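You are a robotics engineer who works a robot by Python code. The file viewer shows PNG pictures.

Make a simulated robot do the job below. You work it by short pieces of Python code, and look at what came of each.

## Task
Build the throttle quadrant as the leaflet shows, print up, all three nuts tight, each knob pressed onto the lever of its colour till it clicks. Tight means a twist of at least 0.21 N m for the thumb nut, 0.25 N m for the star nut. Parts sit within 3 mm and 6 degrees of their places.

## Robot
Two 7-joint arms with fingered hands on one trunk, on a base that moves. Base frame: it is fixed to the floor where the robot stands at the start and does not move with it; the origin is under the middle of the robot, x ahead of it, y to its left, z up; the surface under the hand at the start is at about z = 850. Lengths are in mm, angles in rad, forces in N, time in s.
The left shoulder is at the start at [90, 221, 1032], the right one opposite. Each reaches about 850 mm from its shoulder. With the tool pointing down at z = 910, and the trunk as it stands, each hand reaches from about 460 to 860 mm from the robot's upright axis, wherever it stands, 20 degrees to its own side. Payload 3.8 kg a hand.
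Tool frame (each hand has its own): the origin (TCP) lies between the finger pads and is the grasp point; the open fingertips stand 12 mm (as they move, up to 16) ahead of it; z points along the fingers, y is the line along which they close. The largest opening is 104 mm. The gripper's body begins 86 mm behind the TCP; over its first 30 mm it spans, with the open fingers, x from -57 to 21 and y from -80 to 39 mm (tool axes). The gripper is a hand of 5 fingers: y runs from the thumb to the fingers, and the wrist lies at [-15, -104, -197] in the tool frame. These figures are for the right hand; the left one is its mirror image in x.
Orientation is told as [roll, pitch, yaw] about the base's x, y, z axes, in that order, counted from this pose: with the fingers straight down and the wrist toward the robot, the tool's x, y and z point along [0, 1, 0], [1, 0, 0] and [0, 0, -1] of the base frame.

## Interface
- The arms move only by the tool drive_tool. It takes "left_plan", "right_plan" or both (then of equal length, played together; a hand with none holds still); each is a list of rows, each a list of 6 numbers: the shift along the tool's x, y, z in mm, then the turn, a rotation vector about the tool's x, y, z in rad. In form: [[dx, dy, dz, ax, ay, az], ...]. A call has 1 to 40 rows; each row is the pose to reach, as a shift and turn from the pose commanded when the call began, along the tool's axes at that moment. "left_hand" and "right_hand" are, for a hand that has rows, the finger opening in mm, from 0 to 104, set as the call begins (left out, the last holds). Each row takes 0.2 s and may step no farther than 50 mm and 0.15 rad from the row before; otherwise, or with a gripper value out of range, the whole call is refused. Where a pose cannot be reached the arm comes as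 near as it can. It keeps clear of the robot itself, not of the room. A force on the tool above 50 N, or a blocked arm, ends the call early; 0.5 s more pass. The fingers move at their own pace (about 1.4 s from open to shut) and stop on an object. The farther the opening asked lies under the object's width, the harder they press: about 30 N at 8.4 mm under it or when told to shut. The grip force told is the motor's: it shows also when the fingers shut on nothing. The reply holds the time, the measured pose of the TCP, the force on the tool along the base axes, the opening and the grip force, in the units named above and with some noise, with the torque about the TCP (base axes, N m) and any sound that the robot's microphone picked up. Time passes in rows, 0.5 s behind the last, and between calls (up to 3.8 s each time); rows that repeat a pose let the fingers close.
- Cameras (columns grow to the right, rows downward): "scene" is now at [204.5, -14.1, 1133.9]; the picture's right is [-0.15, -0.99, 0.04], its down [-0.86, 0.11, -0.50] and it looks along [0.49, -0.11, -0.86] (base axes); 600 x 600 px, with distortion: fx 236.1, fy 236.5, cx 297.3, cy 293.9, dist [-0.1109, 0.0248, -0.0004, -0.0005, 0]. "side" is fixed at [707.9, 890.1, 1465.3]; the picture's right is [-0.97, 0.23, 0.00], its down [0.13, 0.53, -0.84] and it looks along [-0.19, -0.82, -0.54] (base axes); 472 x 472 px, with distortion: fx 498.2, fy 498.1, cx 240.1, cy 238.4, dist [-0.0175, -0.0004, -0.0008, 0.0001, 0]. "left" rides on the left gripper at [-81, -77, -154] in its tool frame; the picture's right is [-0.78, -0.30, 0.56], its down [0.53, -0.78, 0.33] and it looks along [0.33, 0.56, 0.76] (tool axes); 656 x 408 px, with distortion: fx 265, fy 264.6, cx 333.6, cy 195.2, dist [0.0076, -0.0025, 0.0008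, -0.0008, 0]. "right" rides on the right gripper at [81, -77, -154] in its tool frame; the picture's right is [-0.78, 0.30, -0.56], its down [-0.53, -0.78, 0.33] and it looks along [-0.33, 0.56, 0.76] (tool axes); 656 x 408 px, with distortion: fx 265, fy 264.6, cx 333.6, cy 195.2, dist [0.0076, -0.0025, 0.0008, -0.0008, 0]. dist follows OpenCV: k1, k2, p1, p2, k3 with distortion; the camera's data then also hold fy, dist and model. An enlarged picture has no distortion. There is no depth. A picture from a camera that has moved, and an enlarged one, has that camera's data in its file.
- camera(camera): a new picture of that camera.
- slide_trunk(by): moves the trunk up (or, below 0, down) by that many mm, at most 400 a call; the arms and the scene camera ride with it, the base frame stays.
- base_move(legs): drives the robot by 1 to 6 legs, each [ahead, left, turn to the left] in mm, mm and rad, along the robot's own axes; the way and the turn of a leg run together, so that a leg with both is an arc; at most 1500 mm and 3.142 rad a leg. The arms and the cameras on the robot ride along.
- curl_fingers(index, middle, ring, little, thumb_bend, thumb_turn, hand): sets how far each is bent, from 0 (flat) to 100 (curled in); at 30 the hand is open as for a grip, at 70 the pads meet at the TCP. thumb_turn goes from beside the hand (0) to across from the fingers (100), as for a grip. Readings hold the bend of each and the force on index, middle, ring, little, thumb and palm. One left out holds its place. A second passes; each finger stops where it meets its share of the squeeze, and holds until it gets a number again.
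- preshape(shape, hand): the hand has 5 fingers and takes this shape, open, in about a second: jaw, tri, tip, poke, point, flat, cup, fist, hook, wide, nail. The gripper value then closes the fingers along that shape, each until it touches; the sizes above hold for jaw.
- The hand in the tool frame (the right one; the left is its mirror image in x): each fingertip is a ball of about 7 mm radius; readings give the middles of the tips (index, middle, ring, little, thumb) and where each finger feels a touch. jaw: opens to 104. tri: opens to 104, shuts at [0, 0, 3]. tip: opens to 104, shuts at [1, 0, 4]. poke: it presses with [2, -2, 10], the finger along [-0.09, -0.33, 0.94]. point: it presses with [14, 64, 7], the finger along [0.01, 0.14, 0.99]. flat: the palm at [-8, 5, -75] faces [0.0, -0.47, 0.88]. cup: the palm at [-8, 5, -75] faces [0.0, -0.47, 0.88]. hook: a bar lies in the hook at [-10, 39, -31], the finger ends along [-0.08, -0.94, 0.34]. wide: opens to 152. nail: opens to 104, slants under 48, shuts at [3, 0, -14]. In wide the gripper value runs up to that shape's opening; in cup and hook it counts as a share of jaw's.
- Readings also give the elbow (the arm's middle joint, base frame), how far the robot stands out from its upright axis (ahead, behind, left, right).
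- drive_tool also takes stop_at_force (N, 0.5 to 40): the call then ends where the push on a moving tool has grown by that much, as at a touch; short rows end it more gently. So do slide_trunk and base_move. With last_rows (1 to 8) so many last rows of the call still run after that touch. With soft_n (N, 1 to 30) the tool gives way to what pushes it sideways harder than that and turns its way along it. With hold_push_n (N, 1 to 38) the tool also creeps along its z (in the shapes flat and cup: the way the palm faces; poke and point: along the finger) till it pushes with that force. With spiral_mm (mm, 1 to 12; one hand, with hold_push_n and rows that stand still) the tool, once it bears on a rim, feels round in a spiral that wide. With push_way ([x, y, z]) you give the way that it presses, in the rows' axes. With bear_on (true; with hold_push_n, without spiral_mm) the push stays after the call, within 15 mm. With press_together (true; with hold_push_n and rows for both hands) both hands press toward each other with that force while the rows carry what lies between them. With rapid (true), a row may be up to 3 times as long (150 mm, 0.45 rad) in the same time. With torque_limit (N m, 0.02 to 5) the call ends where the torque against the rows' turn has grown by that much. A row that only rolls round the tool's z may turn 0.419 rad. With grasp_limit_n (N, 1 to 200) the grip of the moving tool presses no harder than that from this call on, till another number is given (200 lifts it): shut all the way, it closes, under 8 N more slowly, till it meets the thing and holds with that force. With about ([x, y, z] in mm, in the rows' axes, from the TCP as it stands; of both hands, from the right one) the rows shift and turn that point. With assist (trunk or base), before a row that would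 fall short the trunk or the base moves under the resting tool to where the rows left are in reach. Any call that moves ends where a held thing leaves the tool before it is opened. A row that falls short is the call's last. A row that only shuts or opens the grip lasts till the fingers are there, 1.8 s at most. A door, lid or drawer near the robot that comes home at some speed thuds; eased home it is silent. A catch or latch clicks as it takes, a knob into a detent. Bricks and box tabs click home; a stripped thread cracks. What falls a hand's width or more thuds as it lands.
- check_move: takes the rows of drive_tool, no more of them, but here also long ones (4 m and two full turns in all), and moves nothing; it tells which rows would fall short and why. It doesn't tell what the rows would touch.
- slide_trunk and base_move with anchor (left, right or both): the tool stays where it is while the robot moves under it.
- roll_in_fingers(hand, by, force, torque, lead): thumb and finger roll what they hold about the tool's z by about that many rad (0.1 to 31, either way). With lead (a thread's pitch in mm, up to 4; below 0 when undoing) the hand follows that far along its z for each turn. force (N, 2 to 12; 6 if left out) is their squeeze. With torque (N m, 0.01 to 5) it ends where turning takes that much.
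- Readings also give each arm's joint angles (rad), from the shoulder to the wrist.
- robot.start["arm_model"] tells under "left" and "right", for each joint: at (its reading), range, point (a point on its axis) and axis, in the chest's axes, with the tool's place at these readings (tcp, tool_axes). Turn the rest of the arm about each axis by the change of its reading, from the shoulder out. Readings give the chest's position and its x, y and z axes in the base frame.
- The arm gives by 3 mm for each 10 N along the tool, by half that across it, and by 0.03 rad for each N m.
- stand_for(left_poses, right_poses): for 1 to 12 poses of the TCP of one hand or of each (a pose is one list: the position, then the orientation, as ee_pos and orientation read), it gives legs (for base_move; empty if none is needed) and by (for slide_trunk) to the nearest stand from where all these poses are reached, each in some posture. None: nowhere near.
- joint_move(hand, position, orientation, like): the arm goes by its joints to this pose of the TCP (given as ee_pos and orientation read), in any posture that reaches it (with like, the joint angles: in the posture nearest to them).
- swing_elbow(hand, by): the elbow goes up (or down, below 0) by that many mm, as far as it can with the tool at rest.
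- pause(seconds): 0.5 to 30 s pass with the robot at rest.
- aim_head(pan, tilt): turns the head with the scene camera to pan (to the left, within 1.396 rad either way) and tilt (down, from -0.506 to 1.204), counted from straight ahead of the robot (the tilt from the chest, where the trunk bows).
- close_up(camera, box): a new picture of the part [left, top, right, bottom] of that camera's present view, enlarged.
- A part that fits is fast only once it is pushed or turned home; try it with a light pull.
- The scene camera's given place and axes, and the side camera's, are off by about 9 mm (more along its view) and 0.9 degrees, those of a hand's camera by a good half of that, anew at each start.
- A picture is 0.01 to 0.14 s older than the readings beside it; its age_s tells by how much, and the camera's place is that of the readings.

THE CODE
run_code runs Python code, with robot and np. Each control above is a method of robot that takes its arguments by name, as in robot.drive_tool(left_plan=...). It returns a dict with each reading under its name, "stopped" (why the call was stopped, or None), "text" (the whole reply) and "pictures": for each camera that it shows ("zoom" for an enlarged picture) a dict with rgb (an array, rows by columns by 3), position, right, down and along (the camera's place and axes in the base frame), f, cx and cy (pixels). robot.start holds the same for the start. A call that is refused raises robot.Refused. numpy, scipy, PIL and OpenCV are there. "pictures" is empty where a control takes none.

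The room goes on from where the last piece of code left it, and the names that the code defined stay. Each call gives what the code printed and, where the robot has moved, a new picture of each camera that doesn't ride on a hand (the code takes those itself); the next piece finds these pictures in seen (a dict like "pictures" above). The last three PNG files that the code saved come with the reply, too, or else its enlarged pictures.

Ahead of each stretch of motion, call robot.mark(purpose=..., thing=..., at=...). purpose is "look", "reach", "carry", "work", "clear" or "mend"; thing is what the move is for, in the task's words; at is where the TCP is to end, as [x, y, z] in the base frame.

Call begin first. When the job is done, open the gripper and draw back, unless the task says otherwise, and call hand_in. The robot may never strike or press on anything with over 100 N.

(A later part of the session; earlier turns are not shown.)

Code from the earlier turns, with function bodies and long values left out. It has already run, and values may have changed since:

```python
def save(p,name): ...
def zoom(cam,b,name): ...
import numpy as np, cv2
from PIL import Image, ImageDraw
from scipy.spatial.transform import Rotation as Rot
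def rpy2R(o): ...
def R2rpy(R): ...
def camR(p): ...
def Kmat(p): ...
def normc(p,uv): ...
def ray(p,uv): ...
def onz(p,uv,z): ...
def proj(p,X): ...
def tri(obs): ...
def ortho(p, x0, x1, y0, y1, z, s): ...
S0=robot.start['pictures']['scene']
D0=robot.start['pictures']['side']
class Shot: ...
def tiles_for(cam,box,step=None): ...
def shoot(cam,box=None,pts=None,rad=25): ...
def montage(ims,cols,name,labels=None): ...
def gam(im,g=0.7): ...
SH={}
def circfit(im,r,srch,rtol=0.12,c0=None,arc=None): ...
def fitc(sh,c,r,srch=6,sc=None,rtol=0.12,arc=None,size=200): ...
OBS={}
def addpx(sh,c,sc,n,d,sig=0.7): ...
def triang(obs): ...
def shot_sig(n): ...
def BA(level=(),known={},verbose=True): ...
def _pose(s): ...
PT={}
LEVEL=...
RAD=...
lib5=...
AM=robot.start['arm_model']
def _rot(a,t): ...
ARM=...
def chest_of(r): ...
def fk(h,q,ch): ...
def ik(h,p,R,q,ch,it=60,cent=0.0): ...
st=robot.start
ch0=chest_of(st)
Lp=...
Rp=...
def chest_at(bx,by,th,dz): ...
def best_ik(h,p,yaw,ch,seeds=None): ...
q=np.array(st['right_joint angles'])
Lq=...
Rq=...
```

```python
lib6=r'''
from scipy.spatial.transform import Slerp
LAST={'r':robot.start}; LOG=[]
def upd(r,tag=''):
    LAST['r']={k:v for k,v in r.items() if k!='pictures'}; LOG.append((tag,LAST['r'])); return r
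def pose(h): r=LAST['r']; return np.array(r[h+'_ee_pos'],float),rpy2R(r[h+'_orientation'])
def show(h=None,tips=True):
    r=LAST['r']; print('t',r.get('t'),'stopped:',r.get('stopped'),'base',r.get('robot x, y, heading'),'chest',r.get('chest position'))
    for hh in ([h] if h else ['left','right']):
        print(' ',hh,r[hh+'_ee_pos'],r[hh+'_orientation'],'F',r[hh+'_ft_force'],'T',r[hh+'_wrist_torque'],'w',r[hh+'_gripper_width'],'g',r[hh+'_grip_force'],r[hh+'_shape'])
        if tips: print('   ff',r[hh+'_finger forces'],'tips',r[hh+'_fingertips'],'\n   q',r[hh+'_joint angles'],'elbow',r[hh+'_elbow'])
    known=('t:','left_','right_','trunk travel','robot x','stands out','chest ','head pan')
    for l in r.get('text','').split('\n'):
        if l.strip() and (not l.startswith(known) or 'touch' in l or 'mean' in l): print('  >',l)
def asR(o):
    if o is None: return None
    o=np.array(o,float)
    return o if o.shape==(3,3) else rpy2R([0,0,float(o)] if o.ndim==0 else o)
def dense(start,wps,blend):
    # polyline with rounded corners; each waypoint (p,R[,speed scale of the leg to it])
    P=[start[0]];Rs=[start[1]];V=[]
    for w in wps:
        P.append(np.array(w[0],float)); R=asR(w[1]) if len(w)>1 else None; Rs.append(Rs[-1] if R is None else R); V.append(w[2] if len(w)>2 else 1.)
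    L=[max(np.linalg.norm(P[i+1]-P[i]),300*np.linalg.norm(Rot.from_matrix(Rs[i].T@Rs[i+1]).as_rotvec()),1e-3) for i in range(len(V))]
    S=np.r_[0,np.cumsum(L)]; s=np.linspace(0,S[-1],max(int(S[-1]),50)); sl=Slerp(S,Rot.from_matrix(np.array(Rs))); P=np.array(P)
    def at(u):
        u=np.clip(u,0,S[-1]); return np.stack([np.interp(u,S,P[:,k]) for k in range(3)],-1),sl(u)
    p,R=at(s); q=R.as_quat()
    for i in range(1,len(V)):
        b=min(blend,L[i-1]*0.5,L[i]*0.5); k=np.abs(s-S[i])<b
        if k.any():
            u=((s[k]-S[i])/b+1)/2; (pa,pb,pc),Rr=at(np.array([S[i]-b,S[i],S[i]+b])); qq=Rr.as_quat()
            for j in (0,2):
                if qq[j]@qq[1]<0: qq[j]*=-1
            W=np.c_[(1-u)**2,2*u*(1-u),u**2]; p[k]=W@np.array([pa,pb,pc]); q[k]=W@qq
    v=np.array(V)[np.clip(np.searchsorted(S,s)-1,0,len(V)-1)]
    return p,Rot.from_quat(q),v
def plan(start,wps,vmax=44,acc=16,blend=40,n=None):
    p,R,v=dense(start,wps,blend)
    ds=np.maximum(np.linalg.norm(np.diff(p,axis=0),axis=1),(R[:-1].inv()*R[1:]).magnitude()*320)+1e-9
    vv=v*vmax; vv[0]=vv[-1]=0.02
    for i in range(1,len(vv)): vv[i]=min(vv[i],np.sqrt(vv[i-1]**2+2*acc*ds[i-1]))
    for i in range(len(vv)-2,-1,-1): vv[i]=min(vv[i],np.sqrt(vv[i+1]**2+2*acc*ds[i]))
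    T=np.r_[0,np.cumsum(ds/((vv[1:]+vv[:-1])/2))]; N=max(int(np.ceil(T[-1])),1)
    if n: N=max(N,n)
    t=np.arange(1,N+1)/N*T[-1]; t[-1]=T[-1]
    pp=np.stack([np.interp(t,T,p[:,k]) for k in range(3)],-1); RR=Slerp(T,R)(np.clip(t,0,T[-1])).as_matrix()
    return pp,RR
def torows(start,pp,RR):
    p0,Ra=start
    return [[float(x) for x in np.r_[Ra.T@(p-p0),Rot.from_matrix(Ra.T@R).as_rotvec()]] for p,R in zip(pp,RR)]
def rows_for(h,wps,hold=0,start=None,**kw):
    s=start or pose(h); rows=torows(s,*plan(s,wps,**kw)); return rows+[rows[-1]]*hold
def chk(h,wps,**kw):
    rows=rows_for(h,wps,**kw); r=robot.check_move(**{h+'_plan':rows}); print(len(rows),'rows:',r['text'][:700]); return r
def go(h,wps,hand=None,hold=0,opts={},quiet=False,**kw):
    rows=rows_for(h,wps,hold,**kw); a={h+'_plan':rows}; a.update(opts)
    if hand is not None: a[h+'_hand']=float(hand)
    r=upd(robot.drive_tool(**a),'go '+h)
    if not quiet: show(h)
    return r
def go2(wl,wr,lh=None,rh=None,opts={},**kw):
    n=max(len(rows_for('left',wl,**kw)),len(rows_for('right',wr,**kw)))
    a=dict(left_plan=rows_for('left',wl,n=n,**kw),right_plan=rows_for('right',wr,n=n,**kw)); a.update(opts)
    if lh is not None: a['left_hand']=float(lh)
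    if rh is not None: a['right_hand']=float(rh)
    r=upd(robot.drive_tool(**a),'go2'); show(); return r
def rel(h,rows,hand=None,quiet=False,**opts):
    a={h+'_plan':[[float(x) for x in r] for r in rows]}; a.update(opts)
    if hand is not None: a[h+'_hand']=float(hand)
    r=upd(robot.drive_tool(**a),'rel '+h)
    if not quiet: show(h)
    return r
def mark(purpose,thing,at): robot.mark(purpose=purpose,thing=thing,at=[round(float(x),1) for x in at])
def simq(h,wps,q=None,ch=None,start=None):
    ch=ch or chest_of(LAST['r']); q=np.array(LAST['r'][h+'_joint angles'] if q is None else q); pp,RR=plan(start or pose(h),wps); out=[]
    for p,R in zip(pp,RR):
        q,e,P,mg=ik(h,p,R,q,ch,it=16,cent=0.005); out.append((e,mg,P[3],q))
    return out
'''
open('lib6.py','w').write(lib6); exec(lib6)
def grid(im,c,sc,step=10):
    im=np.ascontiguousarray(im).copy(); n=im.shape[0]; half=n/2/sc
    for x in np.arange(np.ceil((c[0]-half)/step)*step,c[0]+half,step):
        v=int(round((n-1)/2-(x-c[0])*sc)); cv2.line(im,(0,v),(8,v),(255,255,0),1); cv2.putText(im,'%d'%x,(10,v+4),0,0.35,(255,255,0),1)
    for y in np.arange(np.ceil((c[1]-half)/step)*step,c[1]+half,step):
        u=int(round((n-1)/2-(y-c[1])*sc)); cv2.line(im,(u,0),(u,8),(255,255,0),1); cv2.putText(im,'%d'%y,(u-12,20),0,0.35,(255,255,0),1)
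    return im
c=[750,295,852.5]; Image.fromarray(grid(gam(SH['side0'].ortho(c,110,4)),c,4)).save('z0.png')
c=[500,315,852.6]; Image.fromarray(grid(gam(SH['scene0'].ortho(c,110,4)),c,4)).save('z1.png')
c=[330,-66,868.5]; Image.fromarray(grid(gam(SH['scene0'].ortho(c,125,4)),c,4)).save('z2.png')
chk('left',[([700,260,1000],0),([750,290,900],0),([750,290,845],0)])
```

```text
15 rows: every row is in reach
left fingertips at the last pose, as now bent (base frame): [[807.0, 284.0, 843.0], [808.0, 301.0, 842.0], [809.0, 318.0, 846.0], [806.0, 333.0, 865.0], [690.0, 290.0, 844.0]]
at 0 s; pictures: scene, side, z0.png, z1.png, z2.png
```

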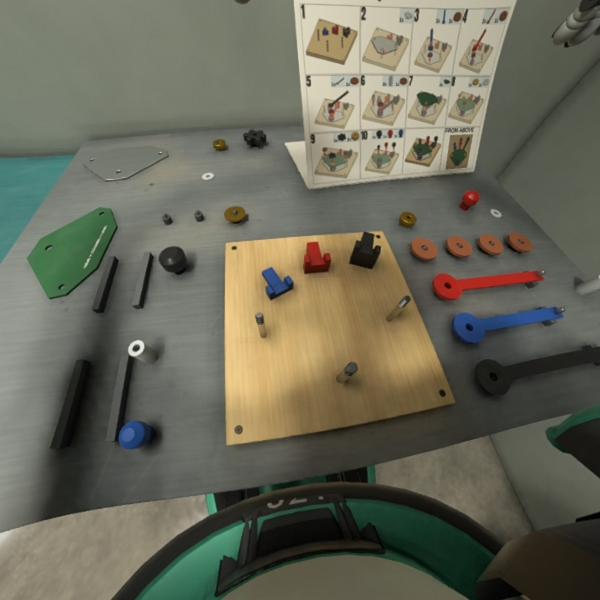

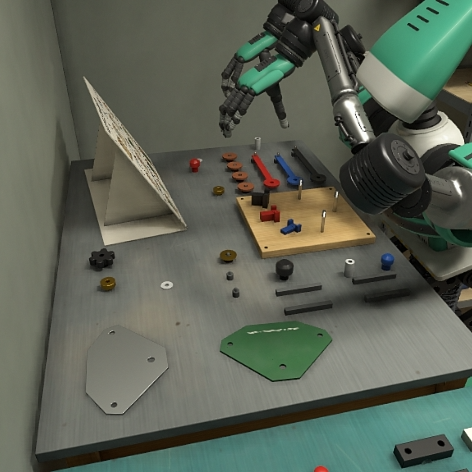

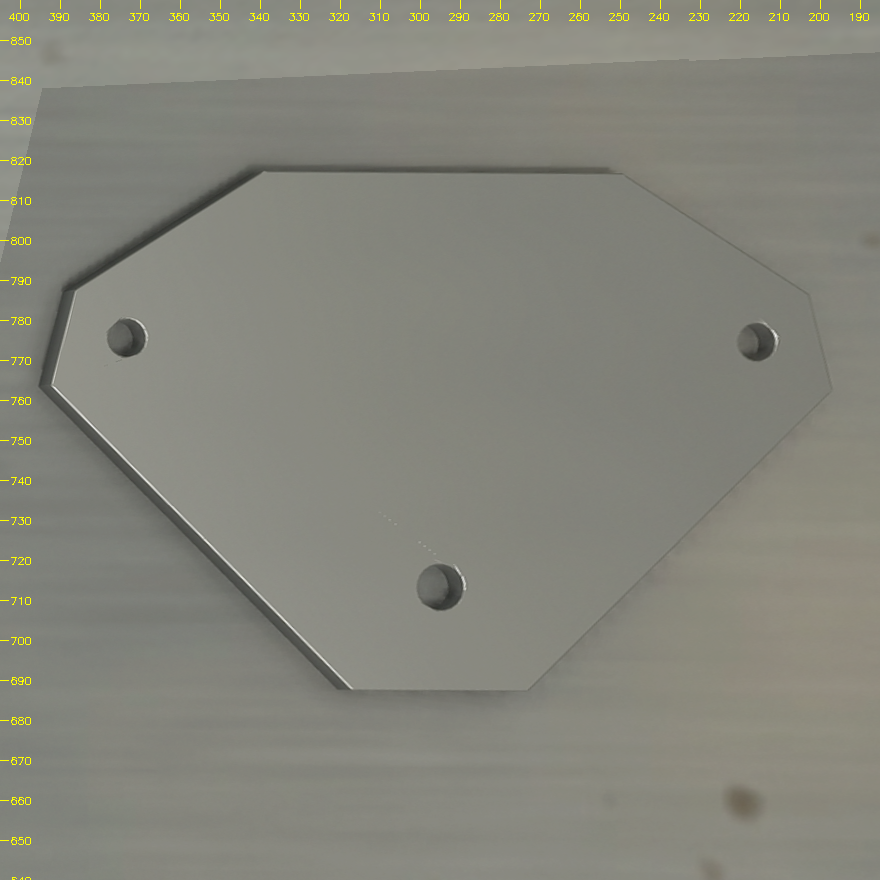

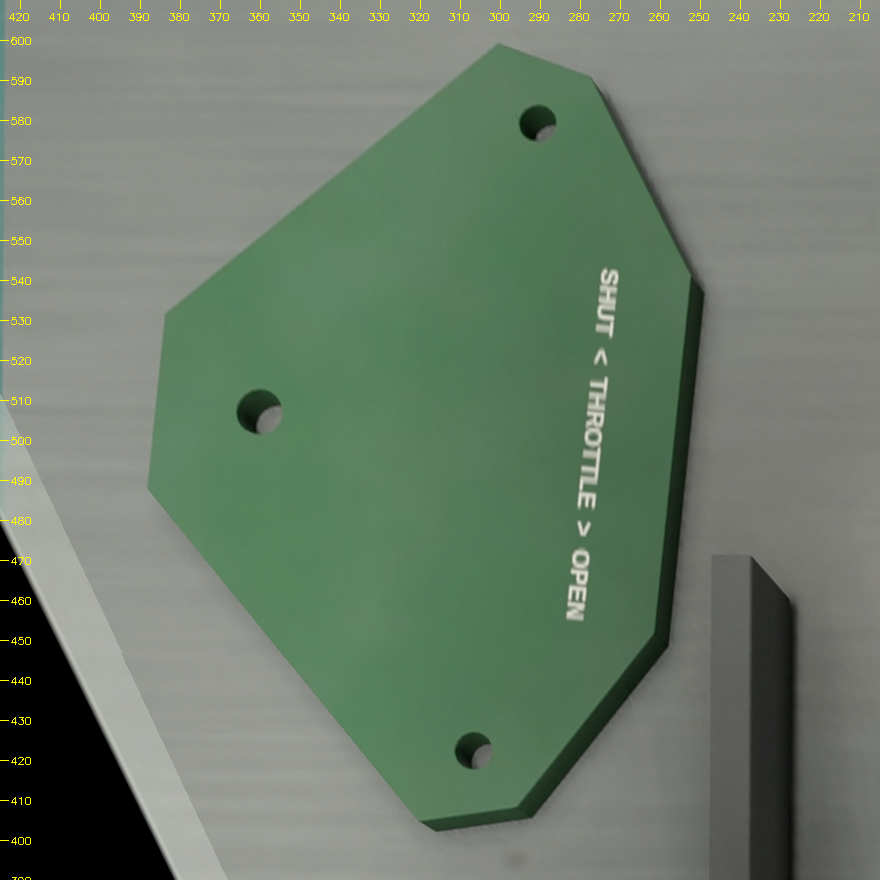

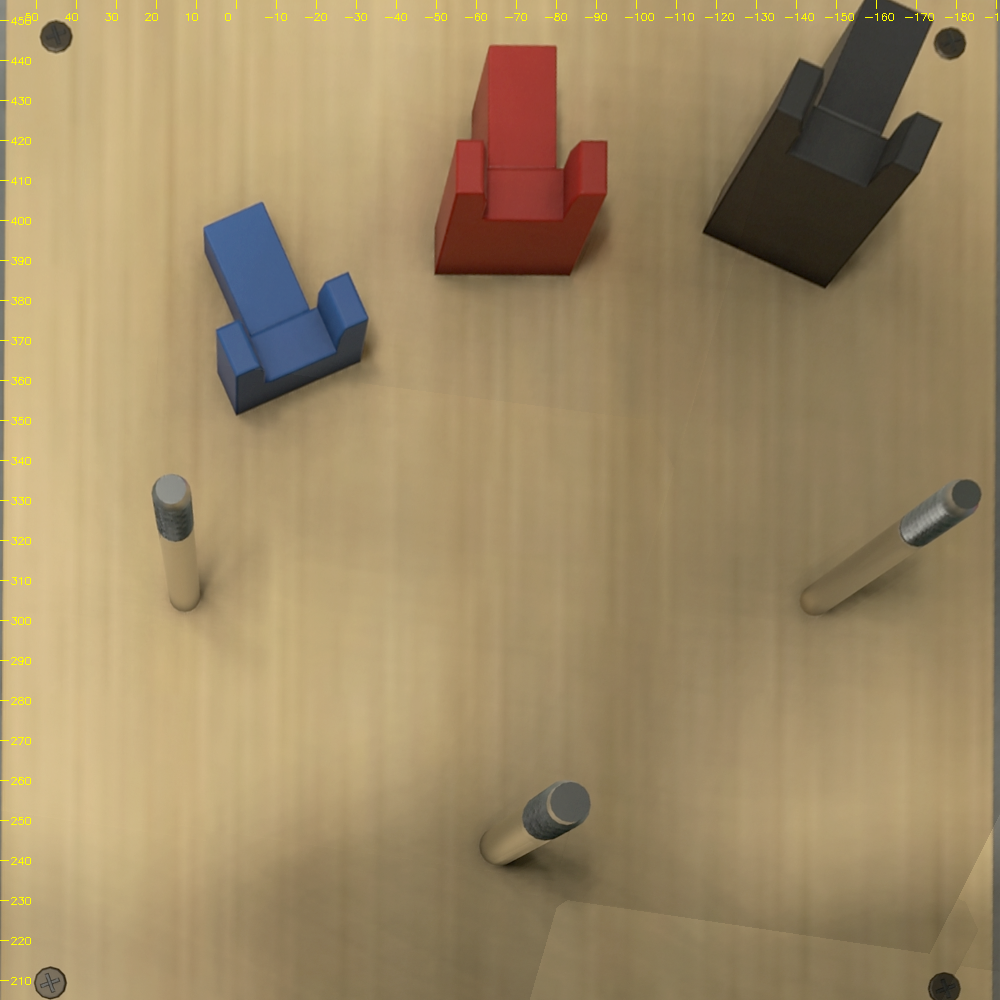

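```python
mark('reach','grey base plate',[752,291,848])
upd(robot.preshape(shape='wide',hand='left')); show('left')
go('left',[([700,260,1000],0),([752,291,940],0),([752,291,885],0)])
SH['left1']=shoot('left',[200,60,656,408])
SH['side1']=shoot('side',[60,150,230,425])
save(SH['left1'].base,'z0.png')
Image.fromarray(gam(SH['side1'].facing([752,291,930],130,3.5)[0])).save('z1.png')
s=shoot('scene',pts=[[752,291,930]],rad=140); SH['scene1']=s
Image.fromarray(gam(s.facing([752,291,930],130,3.5)[0])).save('z2.png')
```

```text
t 0.9 stopped: None base [2.0, -0.0, 0.005] chest [52.3, -0.1, 1043.2]
  left [464.4, -0.8, 1124.7] [0.001, 0.001, 0.0] F [-0.2, 1.1, -0.8] T [0.03, 0.02, -0.05] w 150.0 g 0.0 wide
   ff [0.1, 0.1, 0.0, 0.0, 0.0, 0.1] tips [[-6.5, 81.5, -12.5], [11.2, 82.1, -12.3], [28.0, 80.0, -13.5], [45.1, 72.8, -33.0], [-0.7, -82.9, -13.5]] 
   q [2.229, 0.337, -1.065, 1.735, 1.36, -2.011, 1.285] elbow [351.1, 294.5, 1148.4]
t 4.9 stopped: None base [2.0, -0.0, 0.005] chest [52.5, -0.0, 1043.0]
  left [749.6, 292.3, 887.0] [0.001, 0.001, 0.0] F [-0.3, 0.5, 0.6] T [-0.01, 0.01, -0.05] w 151.6 g 0.1 wide
   ff [0.0, 0.0, 0.0, 0.0, 0.0, 0.1] tips [[-6.3, 81.7, -14.1], [10.6, 83.1, -14.0], [28.7, 83.1, -17.2], [44.8, 75.8, -36.2], [-0.1, -83.9, -15.5]] 
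   q [1.826, 0.707, -1.34, 1.066, 1.22, -1.136, 0.377] elbow [332.2, 389.7, 1033.1]
  > left joints allow a turn about the tool's z of: [0.698, -1.222]
at 5 s; pictures: scene, side, z0.png, z1.png, z2.png
```

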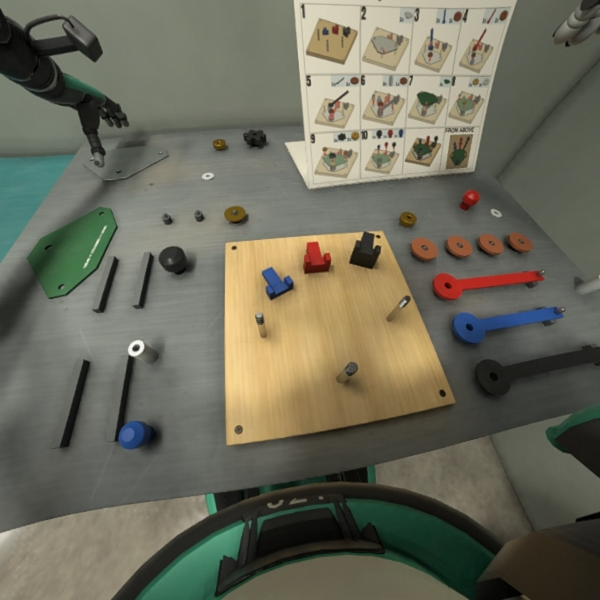

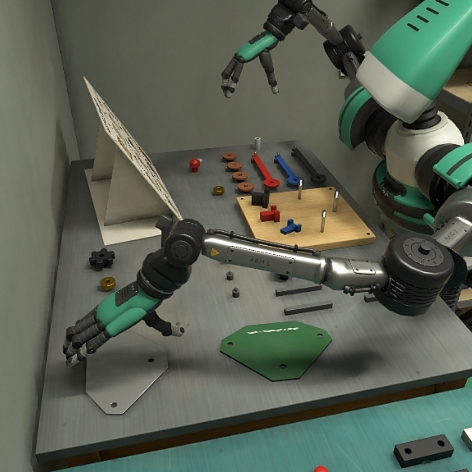

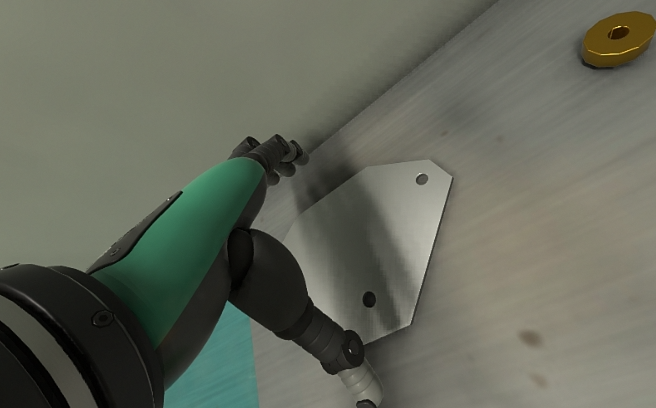

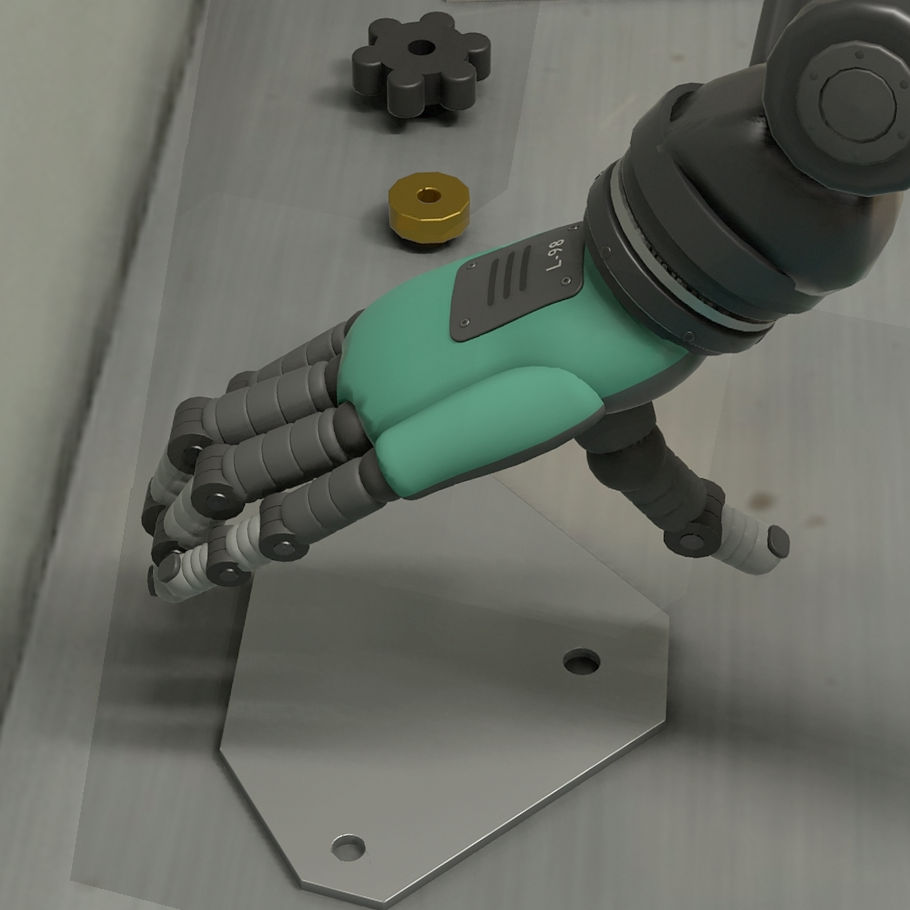

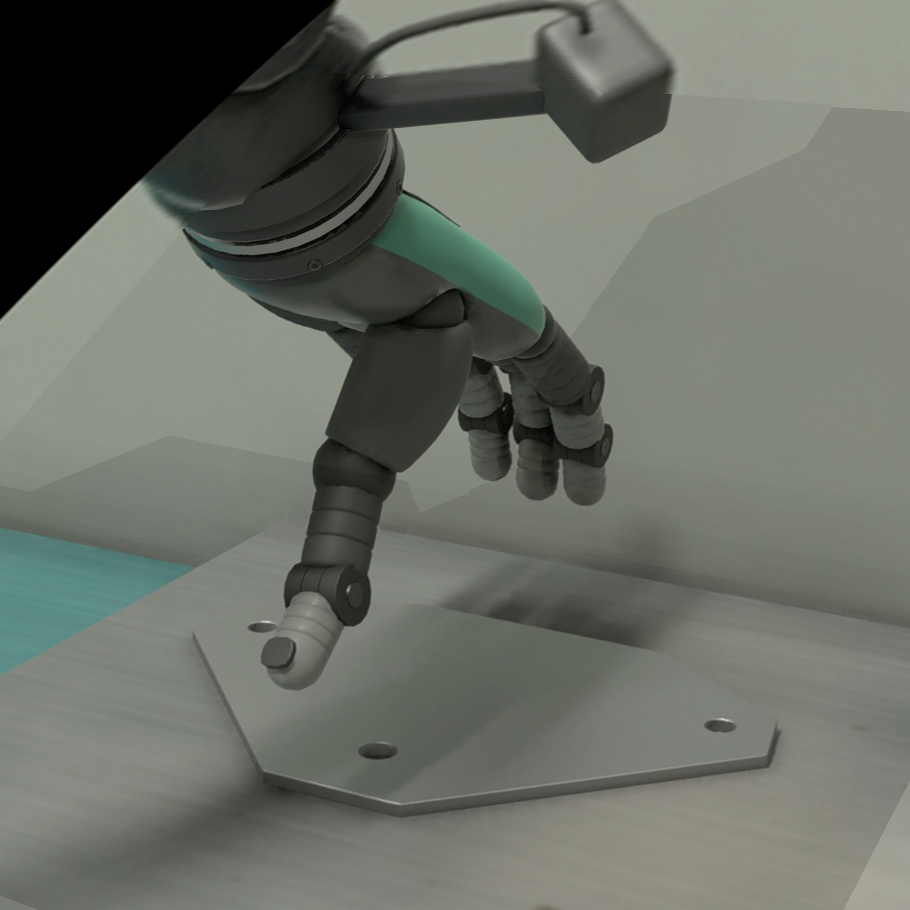

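```python
def addobs(sn,keys,srch=4,sig=0.15,name='z0.png',commit=True,size=160,rtol=None):
    ims=[];lab=[]
    for k in keys:
        X,r,xn,v=fitc(SH[sn],PT[k],RAD[k],srch=srch,size=size,rtol=rtol if rtol is not None else (0.08 if RAD[k]<11 else 0.03))
        if commit: OBS[(sn,k)]=(xn,sig)
        ims.append(v); lab.append(f'{k} {r:.2f}'); print(sn,k,'d',X-PT[k],'r',round(r,2))
    if name: montage(ims,min(6,len(ims)),name,lab)
    return ims,lab
RAD.update(greyHL=4.6,greyHR=4.6,greyHP=5.6,greenHL=4.6,greenHR=4.6,greenHP=5.6,nutL=4.2,nutR=4.2,star=5.2,redhub=5.5,bluehub=5.5,blackhub=5.5,blackknob=10.9,redknob=7.9)
addobs('left1',['greyHR','greyHP','nutL'],size=260)
BA(LEVEL,verbose=2); print({k:PT[k] for k in ['greyHL','greyHR','greyHP','washL','studP']})
```

```text
left1 greyHR d [0.7  1.67 0.  ] r 4.86
left1 greyHP d [0.54 1.72 0.  ] r 5.69
left1 nutL d [1.26 0.8  0.  ] r 3.98
scene [-13.43   3.36  -0.85] [0.61 0.06 0.29] +- [2.5  2.33 2.5 ] [0.07 0.08 0.12]
side [ 4.65 -1.29 -2.17] [-0.23 -0.05  0.06] +- [2.85 2.39 2.82] [0.02 0.1  0.07]
left [ 3.8   1.09 -5.04] [ 0.58 -0.86  0.69] +- [2.56 2.13 2.49] [0.13 0.13 0.16]
right [ 0.73 -5.43  4.58] [ 0.24  0.2  -0.44] +- [2.17 2.65 2.51] [0.14 0.12 0.13]
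rms 0.05970969709699617 bad []
{'greyHL': array([775.71, 374.61, 852.42]), 'greyHR': array([774.7 , 216.95, 852.4 ]), 'greyHP': array([713.43, 296.16, 852.41]), 'washL': array([666.03, 101.86, 850.31]), 'studP': array([243.44, -65.38, 925.16])}
at 5 s; pictures: z0.png
```

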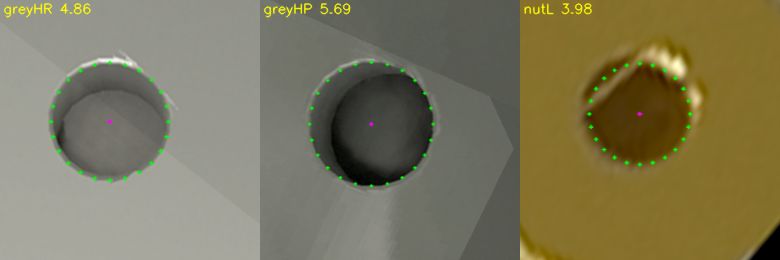

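```python
def tips_w(h,r=None):
    r=r or LAST['r']; p=np.array(r[h+'_ee_pos']); R=rpy2R(r[h+'_orientation']); return p+np.array(r[h+'_fingertips'])@R.T
def drawc(im,uv,r,col=(0,255,0),n=24):
    for a in np.linspace(0,2*np.pi,n,endpoint=False): cv2.circle(im,(int(round((uv[0]+r*np.cos(a))*16)),int(round((uv[1]+r*np.sin(a))*16))),16,col,-1,cv2.LINE_AA,4)
T=tips_w('left'); ims=[]
for sn in ('scene1','side1','left1'):
    for i in (4,0,1,2):
        im,topx,toxn=SH[sn].facing(T[i],16,8); im=gam(im,0.6).copy(); drawc(im,topx(T[i]),7*8); ims.append(im)
montage(ims,4,'z0.png')
```

```text
at 5 s; pictures: z0.png
```

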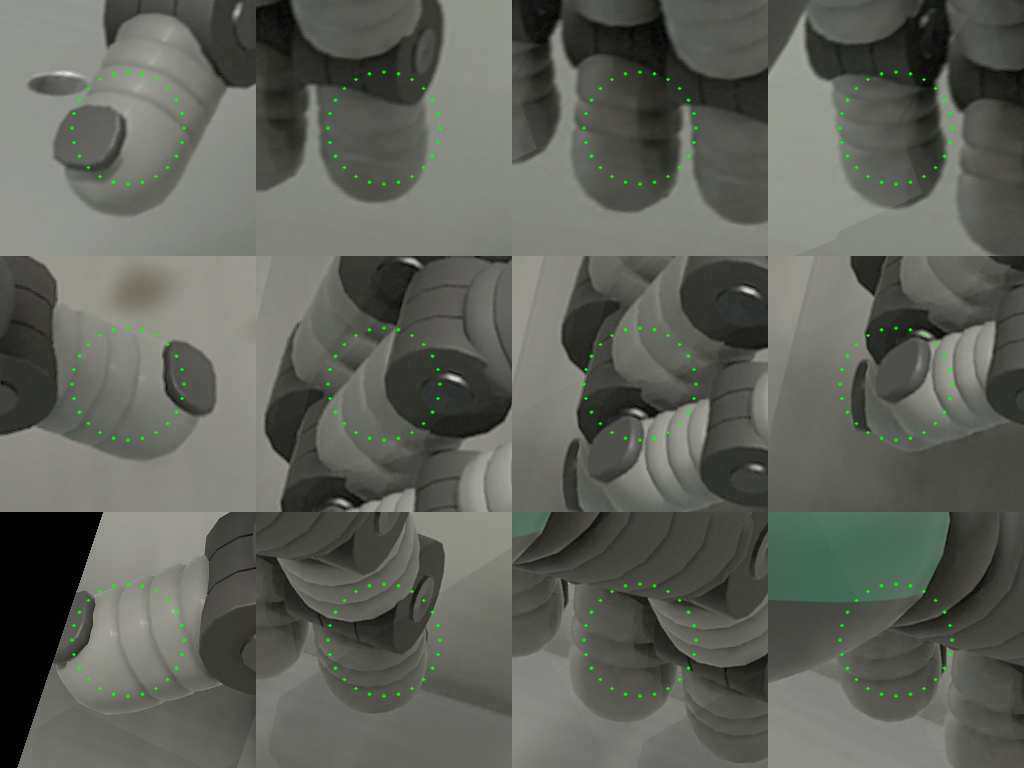

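```python
KNOWN={}
pk={('scene1',4):(125,155),('scene1',0):(118,148),('scene1',1):(115,156),('scene1',2):(121.5,153),('side1',4):(141,146),('left1',4):(116,143),('left1',0):(119,146),('left1',1):(113,154),('left1',2):(123,157)}
new={}
for (sn,i),uv in pk.items():
    im,topx,toxn=SH[sn].facing(T[i],16,8); new[(sn,f'tipL1_{i}')]=(toxn(np.array(uv,float)),0.3); KNOWN[f'tipL1_{i}']=(T[i].copy(),[0.8]*3)
OBS.update(new)
# tie the later fixed-camera shots to the scene
addobs('scene1',['greyHL','greyHR','greyHP'],srch=1,sig=0.4,name=None); addobs('side1',['greyHL','greyHP','star'],srch=1,sig=0.3,name=None)
BA(LEVEL,KNOWN,verbose=2); 
for k in ['greyHL','greyHR','greyHP','washL','studP','FL']: print(k,PT[k])
for i in (0,1,2,4): print(PT[f'tipL1_{i}']-T[i])
```

```text
scene1 greyHL d [-0.17 -0.07  0.  ] r 4.43
scene1 greyHR d [-0.26 -0.21  0.  ] r 4.43
scene1 greyHP d [-0.17 -0.15  0.  ] r 5.47
side1 greyHL d [ 0.07 -0.1   0.  ] r 4.77
side1 greyHP d [ 0.07 -0.26  0.  ] r 5.6
side1 star d [ 0.04 -0.12  0.  ] r 5.21
scene [-13.81   0.9   -2.65] [0.61 0.08 0.34] +- [1.28 0.97 0.95] [0.07 0.07 0.1 ]
side [ 2.56 -3.49 -3.89] [-0.23 -0.01  0.09] +- [1.35 0.78 1.12] [0.02 0.09 0.06]
left [ 2.02 -0.95 -6.54] [ 0.61 -0.88  0.73] +- [0.76 0.82 0.91] [0.13 0.11 0.14]
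right [ 2.38 -7.23  3.01] [ 0.23  0.23 -0.4 ] +- [1.35 1.24 1.06] [0.14 0.12 0.12]
rms 0.07405294505937988 bad []
greyHL [777.36 374.33 855.29]
greyHR [776.19 216.71 855.27]
greyHP [714.96 295.95 855.3 ]
washL [667.43 101.73 853.17]
studP [244.71 -65.15 927.98]
FL [447.13  45.54 871.17]
[0.33 0.39 0.49]
[-0.34  0.59 -0.36]
[-0.2  -0.51 -0.05]
[ 0.01 -0.4  -0.43]
at 5 s; pictures: none, as the robot has not moved
```

```python
go('left',[([754.1,292,862],0)],hand=139,quiet=True)
show('left')
go('left',[([754.1,292,844],0)],vmax=3,opts=dict(stop_at_force=3))
def views(c,half=100,sc=3.2,cams=('scene','side'),tag=None,rad=None,name='z0.png',g=0.7):
    ims=[]
    for cam in cams:
        s=shoot(cam,pts=[c],rad=rad or half*0.9); SH[(tag or 'tmp')+cam]=s; ims.append(gam(s.facing(c,half,sc)[0],g))
    montage(ims,min(len(ims),3),name); return ims
_=views([754,295,875],100,3.2,cams=('scene','side'))
```

```text
t 5.9 stopped: None base [2.0, -0.0, 0.005] chest [52.4, -0.0, 1043.0]
  left [754.9, 290.4, 861.7] [0.001, 0.002, 0.0] F [0.0, 0.3, -0.8] T [-0.01, 0.0, -0.01] w 140.5 g 0.1 wide
   ff [0.0, 0.0, 0.1, 0.0, 0.0, 0.0] tips [[-6.4, 75.0, -8.1], [11.8, 75.9, -7.0], [28.2, 76.3, -11.8], [44.4, 72.8, -31.6], [0.4, -76.7, -10.0]] 
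   q [1.784, 0.693, -1.342, 1.047, 1.204, -1.093, 0.379] elbow [333.3, 384.0, 1020.3]
  > left joints allow a turn about the tool's z of: [0.698, -1.222]
t 7.9 stopped: stopped in row 7 (left hand): the force on the tool changed by as much as was asked; the commanded pose now lies on the row's line, as far along as the tool got base [2.0, -0.0, 0.005] chest [51.9, -0.7, 1042.2]
  left [755.3, 291.2, 849.0] [-0.001, -0.007, 0.0] F [-0.3, 0.0, 0.2] T [0.03, -0.02, -0.01] w 141.0 g 0.0 wide
   ff [0.0, 0.4, 0.1, 0.0, 0.1, 0.0] tips [[-5.8, 76.5, -8.2], [11.3, 77.2, -8.2], [28.2, 76.3, -11.8], [44.4, 72.8, -31.6], [-0.1, -77.6, -9.3]] 
   q [1.787, 0.703, -1.388, 1.056, 1.22, -1.051, 0.393] elbow [332.5, 386.0, 1019.3]
  > left_touch: [-, [8.2, 79.8, 0.5], -, -, -]
  > left joints allow a turn about the tool's z of: [0.698, -1.222]
  > stopped in row 7 (left hand): the force on the tool changed by as much as was asked; the commanded pose now lies on the row's line, as far along as the tool got
at 8 s; pictures: scene, side, z0.png
```

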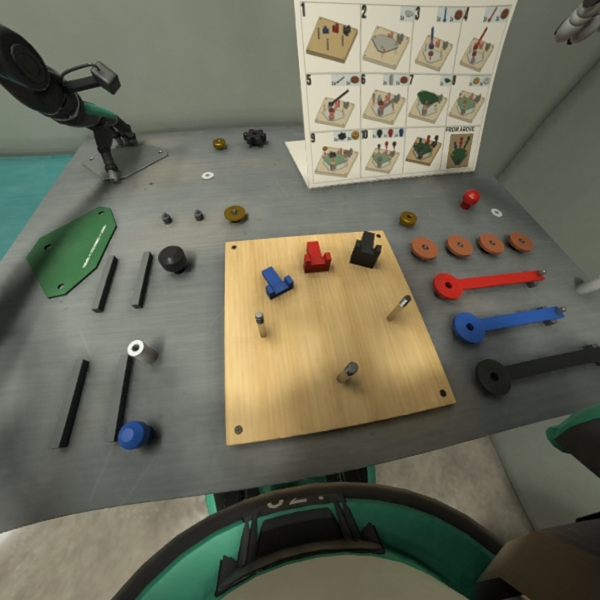

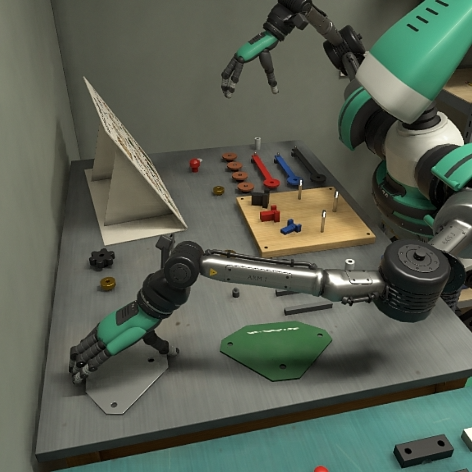

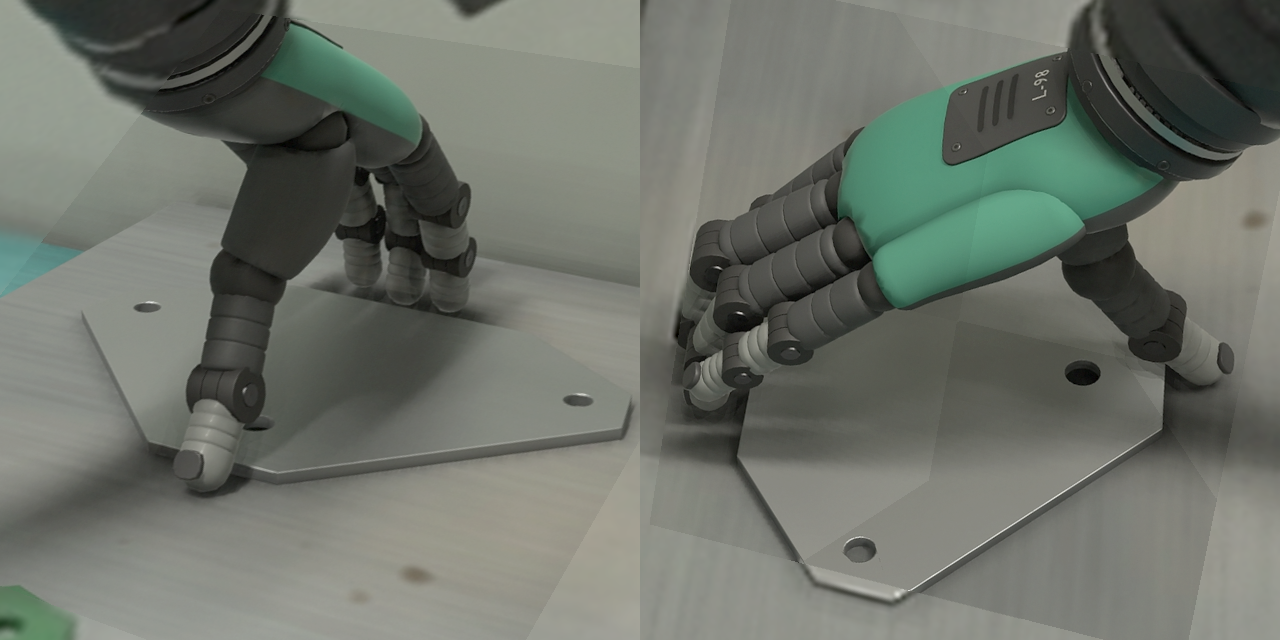

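```python
print(LAST['r']['left_bend'])
r=rel('left',[[0,0,0,0,0,0]]*6,hand=115,hold_push_n=4,grasp_limit_n=20)
print(LAST['r']['left_bend'])
_=views([754,295,865],100,3.2,cams=('scene','side','left'),rad=85)
```

```text
[19.0, 20.0, 18.0, 7.0, 0.0, 100.0]
t 9.8 stopped: None base [2.1, -0.0, 0.005] chest [52.4, -0.9, 1042.6]
  left [757.8, 289.9, 858.6] [-0.003, -0.015, -0.001] F [2.9, 0.6, 9.2] T [0.01, -0.04, 0.02] w 116.3 g 4.9 wide
   ff [4.2, 2.1, 0.1, 0.0, 3.9, 0.0] tips [[-6.7, 63.4, 1.1], [10.9, 65.4, 1.4], [27.1, 64.9, -2.8], [42.6, 55.1, -18.2], [-0.7, -65.8, -3.1]] 
   q [1.796, 0.703, -1.381, 1.054, 1.22, -1.056, 0.389] elbow [330.2, 385.0, 1021.9]
  > left_mean force: [2.13, 0.06, 7.07]
  > left_touch: [[-6.2, 62.4, 4.9], [10.7, 61.9, 4.9], -, -, [0.3, -65.7, 2.4]]
  > right_mean force: [-0.02, 0.05, -0.2]
  > left joints allow a turn about the tool's z of: [0.698, -1.222]
[28.0, 27.0, 27.0, 33.0, 6.0, 97.0]
at 10 s; pictures: scene, side, z0.png
```

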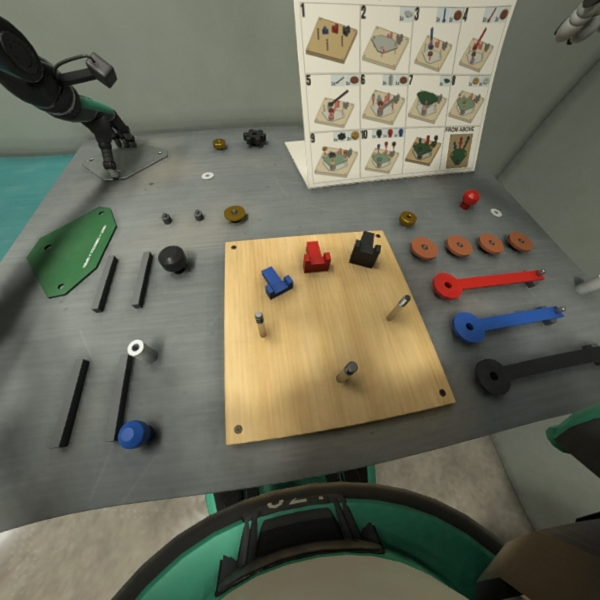

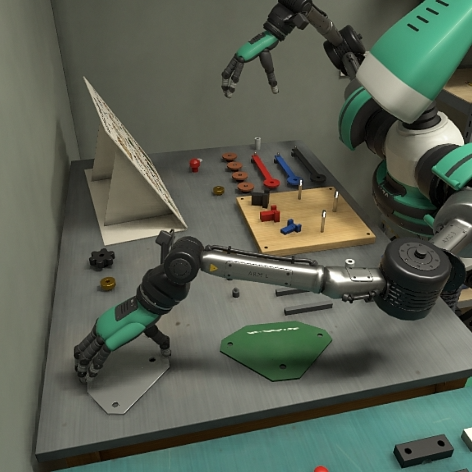

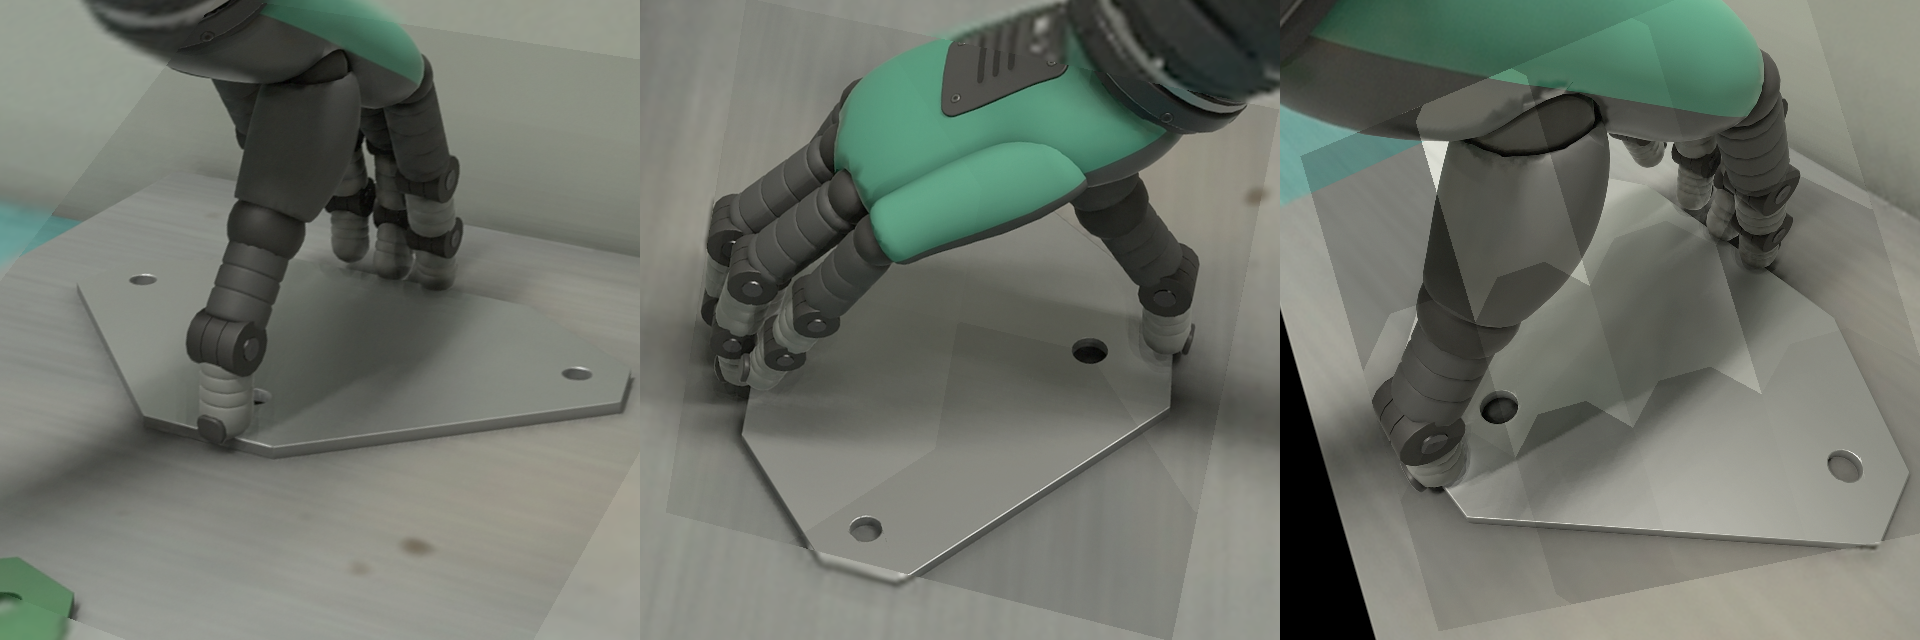

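```python
for sn in ('tmpside','tmpleft','tmpscene'):
    for k in ('greyHL','greyHR','greyHP'):
        X,r,xn,v=fitc(SH[sn],PT[k],RAD[k],srch=6); print(sn,k,X-PT[k],round(r,2))
T=tips_w('left'); print(T)
ims=[]
for sn in ('tmpscene','tmpside','tmpleft'):
    for i in (4,0):
        im,topx,toxn=SH[sn].facing(T[i],30,7); im=gam(im,0.6).copy(); drawc(im,topx(T[i]),7*7); ims.append(im)
montage([ims[i] for i in (0,2,4,1,3,5)],3,'z0.png')
```

```text
tmpside greyHL [-1.95 -0.01  0.  ] 4.77
tmpside greyHR [5.64 5.35 0.  ] 3.94
tmpside greyHP [-1.93 -0.29  0.  ] 5.58
tmpleft greyHL [-1.61  0.98  0.  ] 4.81
tmpleft greyHR [-0.17 -0.5   0.  ] 4.88
tmpleft greyHP [-0.46 -0.14  0.  ] 5.69
tmpscene greyHL [-1.97  0.04  0.  ] 4.44
tmpscene greyHR [-2.17 -0.22  0.  ] 4.38
tmpscene greyHP [-1.54 -0.6   0.  ] 5.23
[[821.2  283.13 858.47]
 [823.22 300.73 858.15]
 [822.68 316.94 862.29]
 [812.67 332.5  877.5 ]
 [691.96 289.28 860.71]]
at 10 s; pictures: z0.png
```

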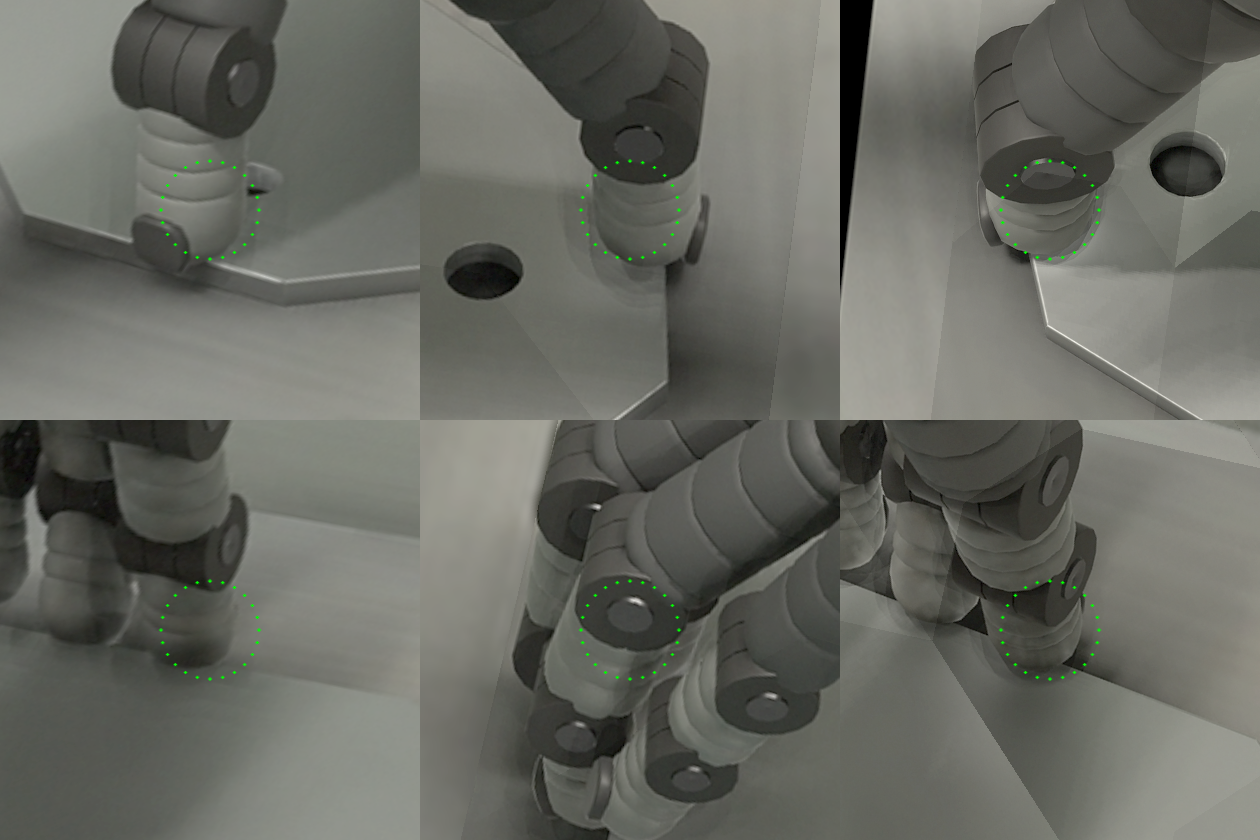

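```python
mark('mend','grey base plate',[753,291,853])
r=rel('left',[[0,0,0,0,0,0],[0.5,-1,0,-0.008,0,0],[1,-2.5,1,-0.016,0,0]],hand=134)
r=rel('left',[[0,0,0,0,0,0]]*6,hold_push_n=6)
print(LAST['r']['left_bend'],tips_w('left'))
def tipviews(h,idx,cams=('scene','side'),half=30,sc=7,name='z0.png'):
    T=tips_w(h); ims=[]
    S={c:shoot(c,pts=[T[i] for i in idx],rad=half*0.9) for c in cams}
    for i in idx:
        for c in cams:
            SH['tmp'+c]=S[c]; im,topx,toxn=S[c].facing(T[i],half,sc); im=gam(im,0.6).copy(); drawc(im,topx(T[i]),7*sc); ims.append(im)
    montage(ims,len(cams),name)
tipviews('left',(4,0),('scene','side','left'))
```

```text
t 12.6 stopped: None base [2.0, -0.0, 0.005] chest [52.9, -0.5, 1042.5]
  left [753.4, 293.0, 851.4] [-0.004, -0.02, -0.003] F [-0.3, -0.2, -0.3] T [0.01, 0.04, 0.04] w 133.3 g 0.1 wide
   ff [0.0, 0.1, 0.0, 0.0, 0.3, 0.0] tips [[-5.4, 73.3, -8.0], [11.4, 73.5, -5.2], [28.8, 75.1, -8.5], [43.1, 71.4, -29.3], [0.2, -75.1, -7.6]] 
   q [1.78, 0.728, -1.377, 1.093, 1.208, -1.047, 0.407] elbow [330.5, 395.6, 1018.1]
  > left joints allow a turn about the tool's z of: [0.873, -1.222]
t 14.1 stopped: None base [2.0, -0.0, 0.005] chest [52.4, -0.8, 1042.5]
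  left [752.9, 292.8, 848.9] [-0.004, -0.02, -0.003] F [0.0, 0.1, 6.4] T [0.05, 0.16, -0.03] w 134.7 g 0.2 wide
   ff [0.0, 1.8, 0.1, 0.1, 4.0, 0.0] tips [[-5.4, 73.3, -8.0], [11.4, 74.0, -6.1], [28.8, 75.1, -8.5], [43.1, 71.4, -29.3], [0.3, -75.3, -8.2]] 
   q [1.775, 0.724, -1.374, 1.087, 1.206, -1.044, 0.405] elbow [326.3, 396.1, 1016.7]
  > left_mean force: [-0.02, 0.31, 4.58]
  > left_touch: [-, [10.1, 77.7, 0.4], -, -, [-0.6, -75.4, -1.7]]
  > right_mean force: [-0.06, 0.19, -0.16]
  > left joints allow a turn about the tool's z of: [0.698, -1.222]
[22.0, 21.0, 20.0, 11.0, 0.0, 100.0] [[826.01 287.21 858.39]
 [826.8  304.   856.43]
 [827.9  321.41 858.78]
 [823.83 335.8  879.45]
 [677.45 293.36 855.59]]
at 14 s; pictures: scene, side, z0.png
```

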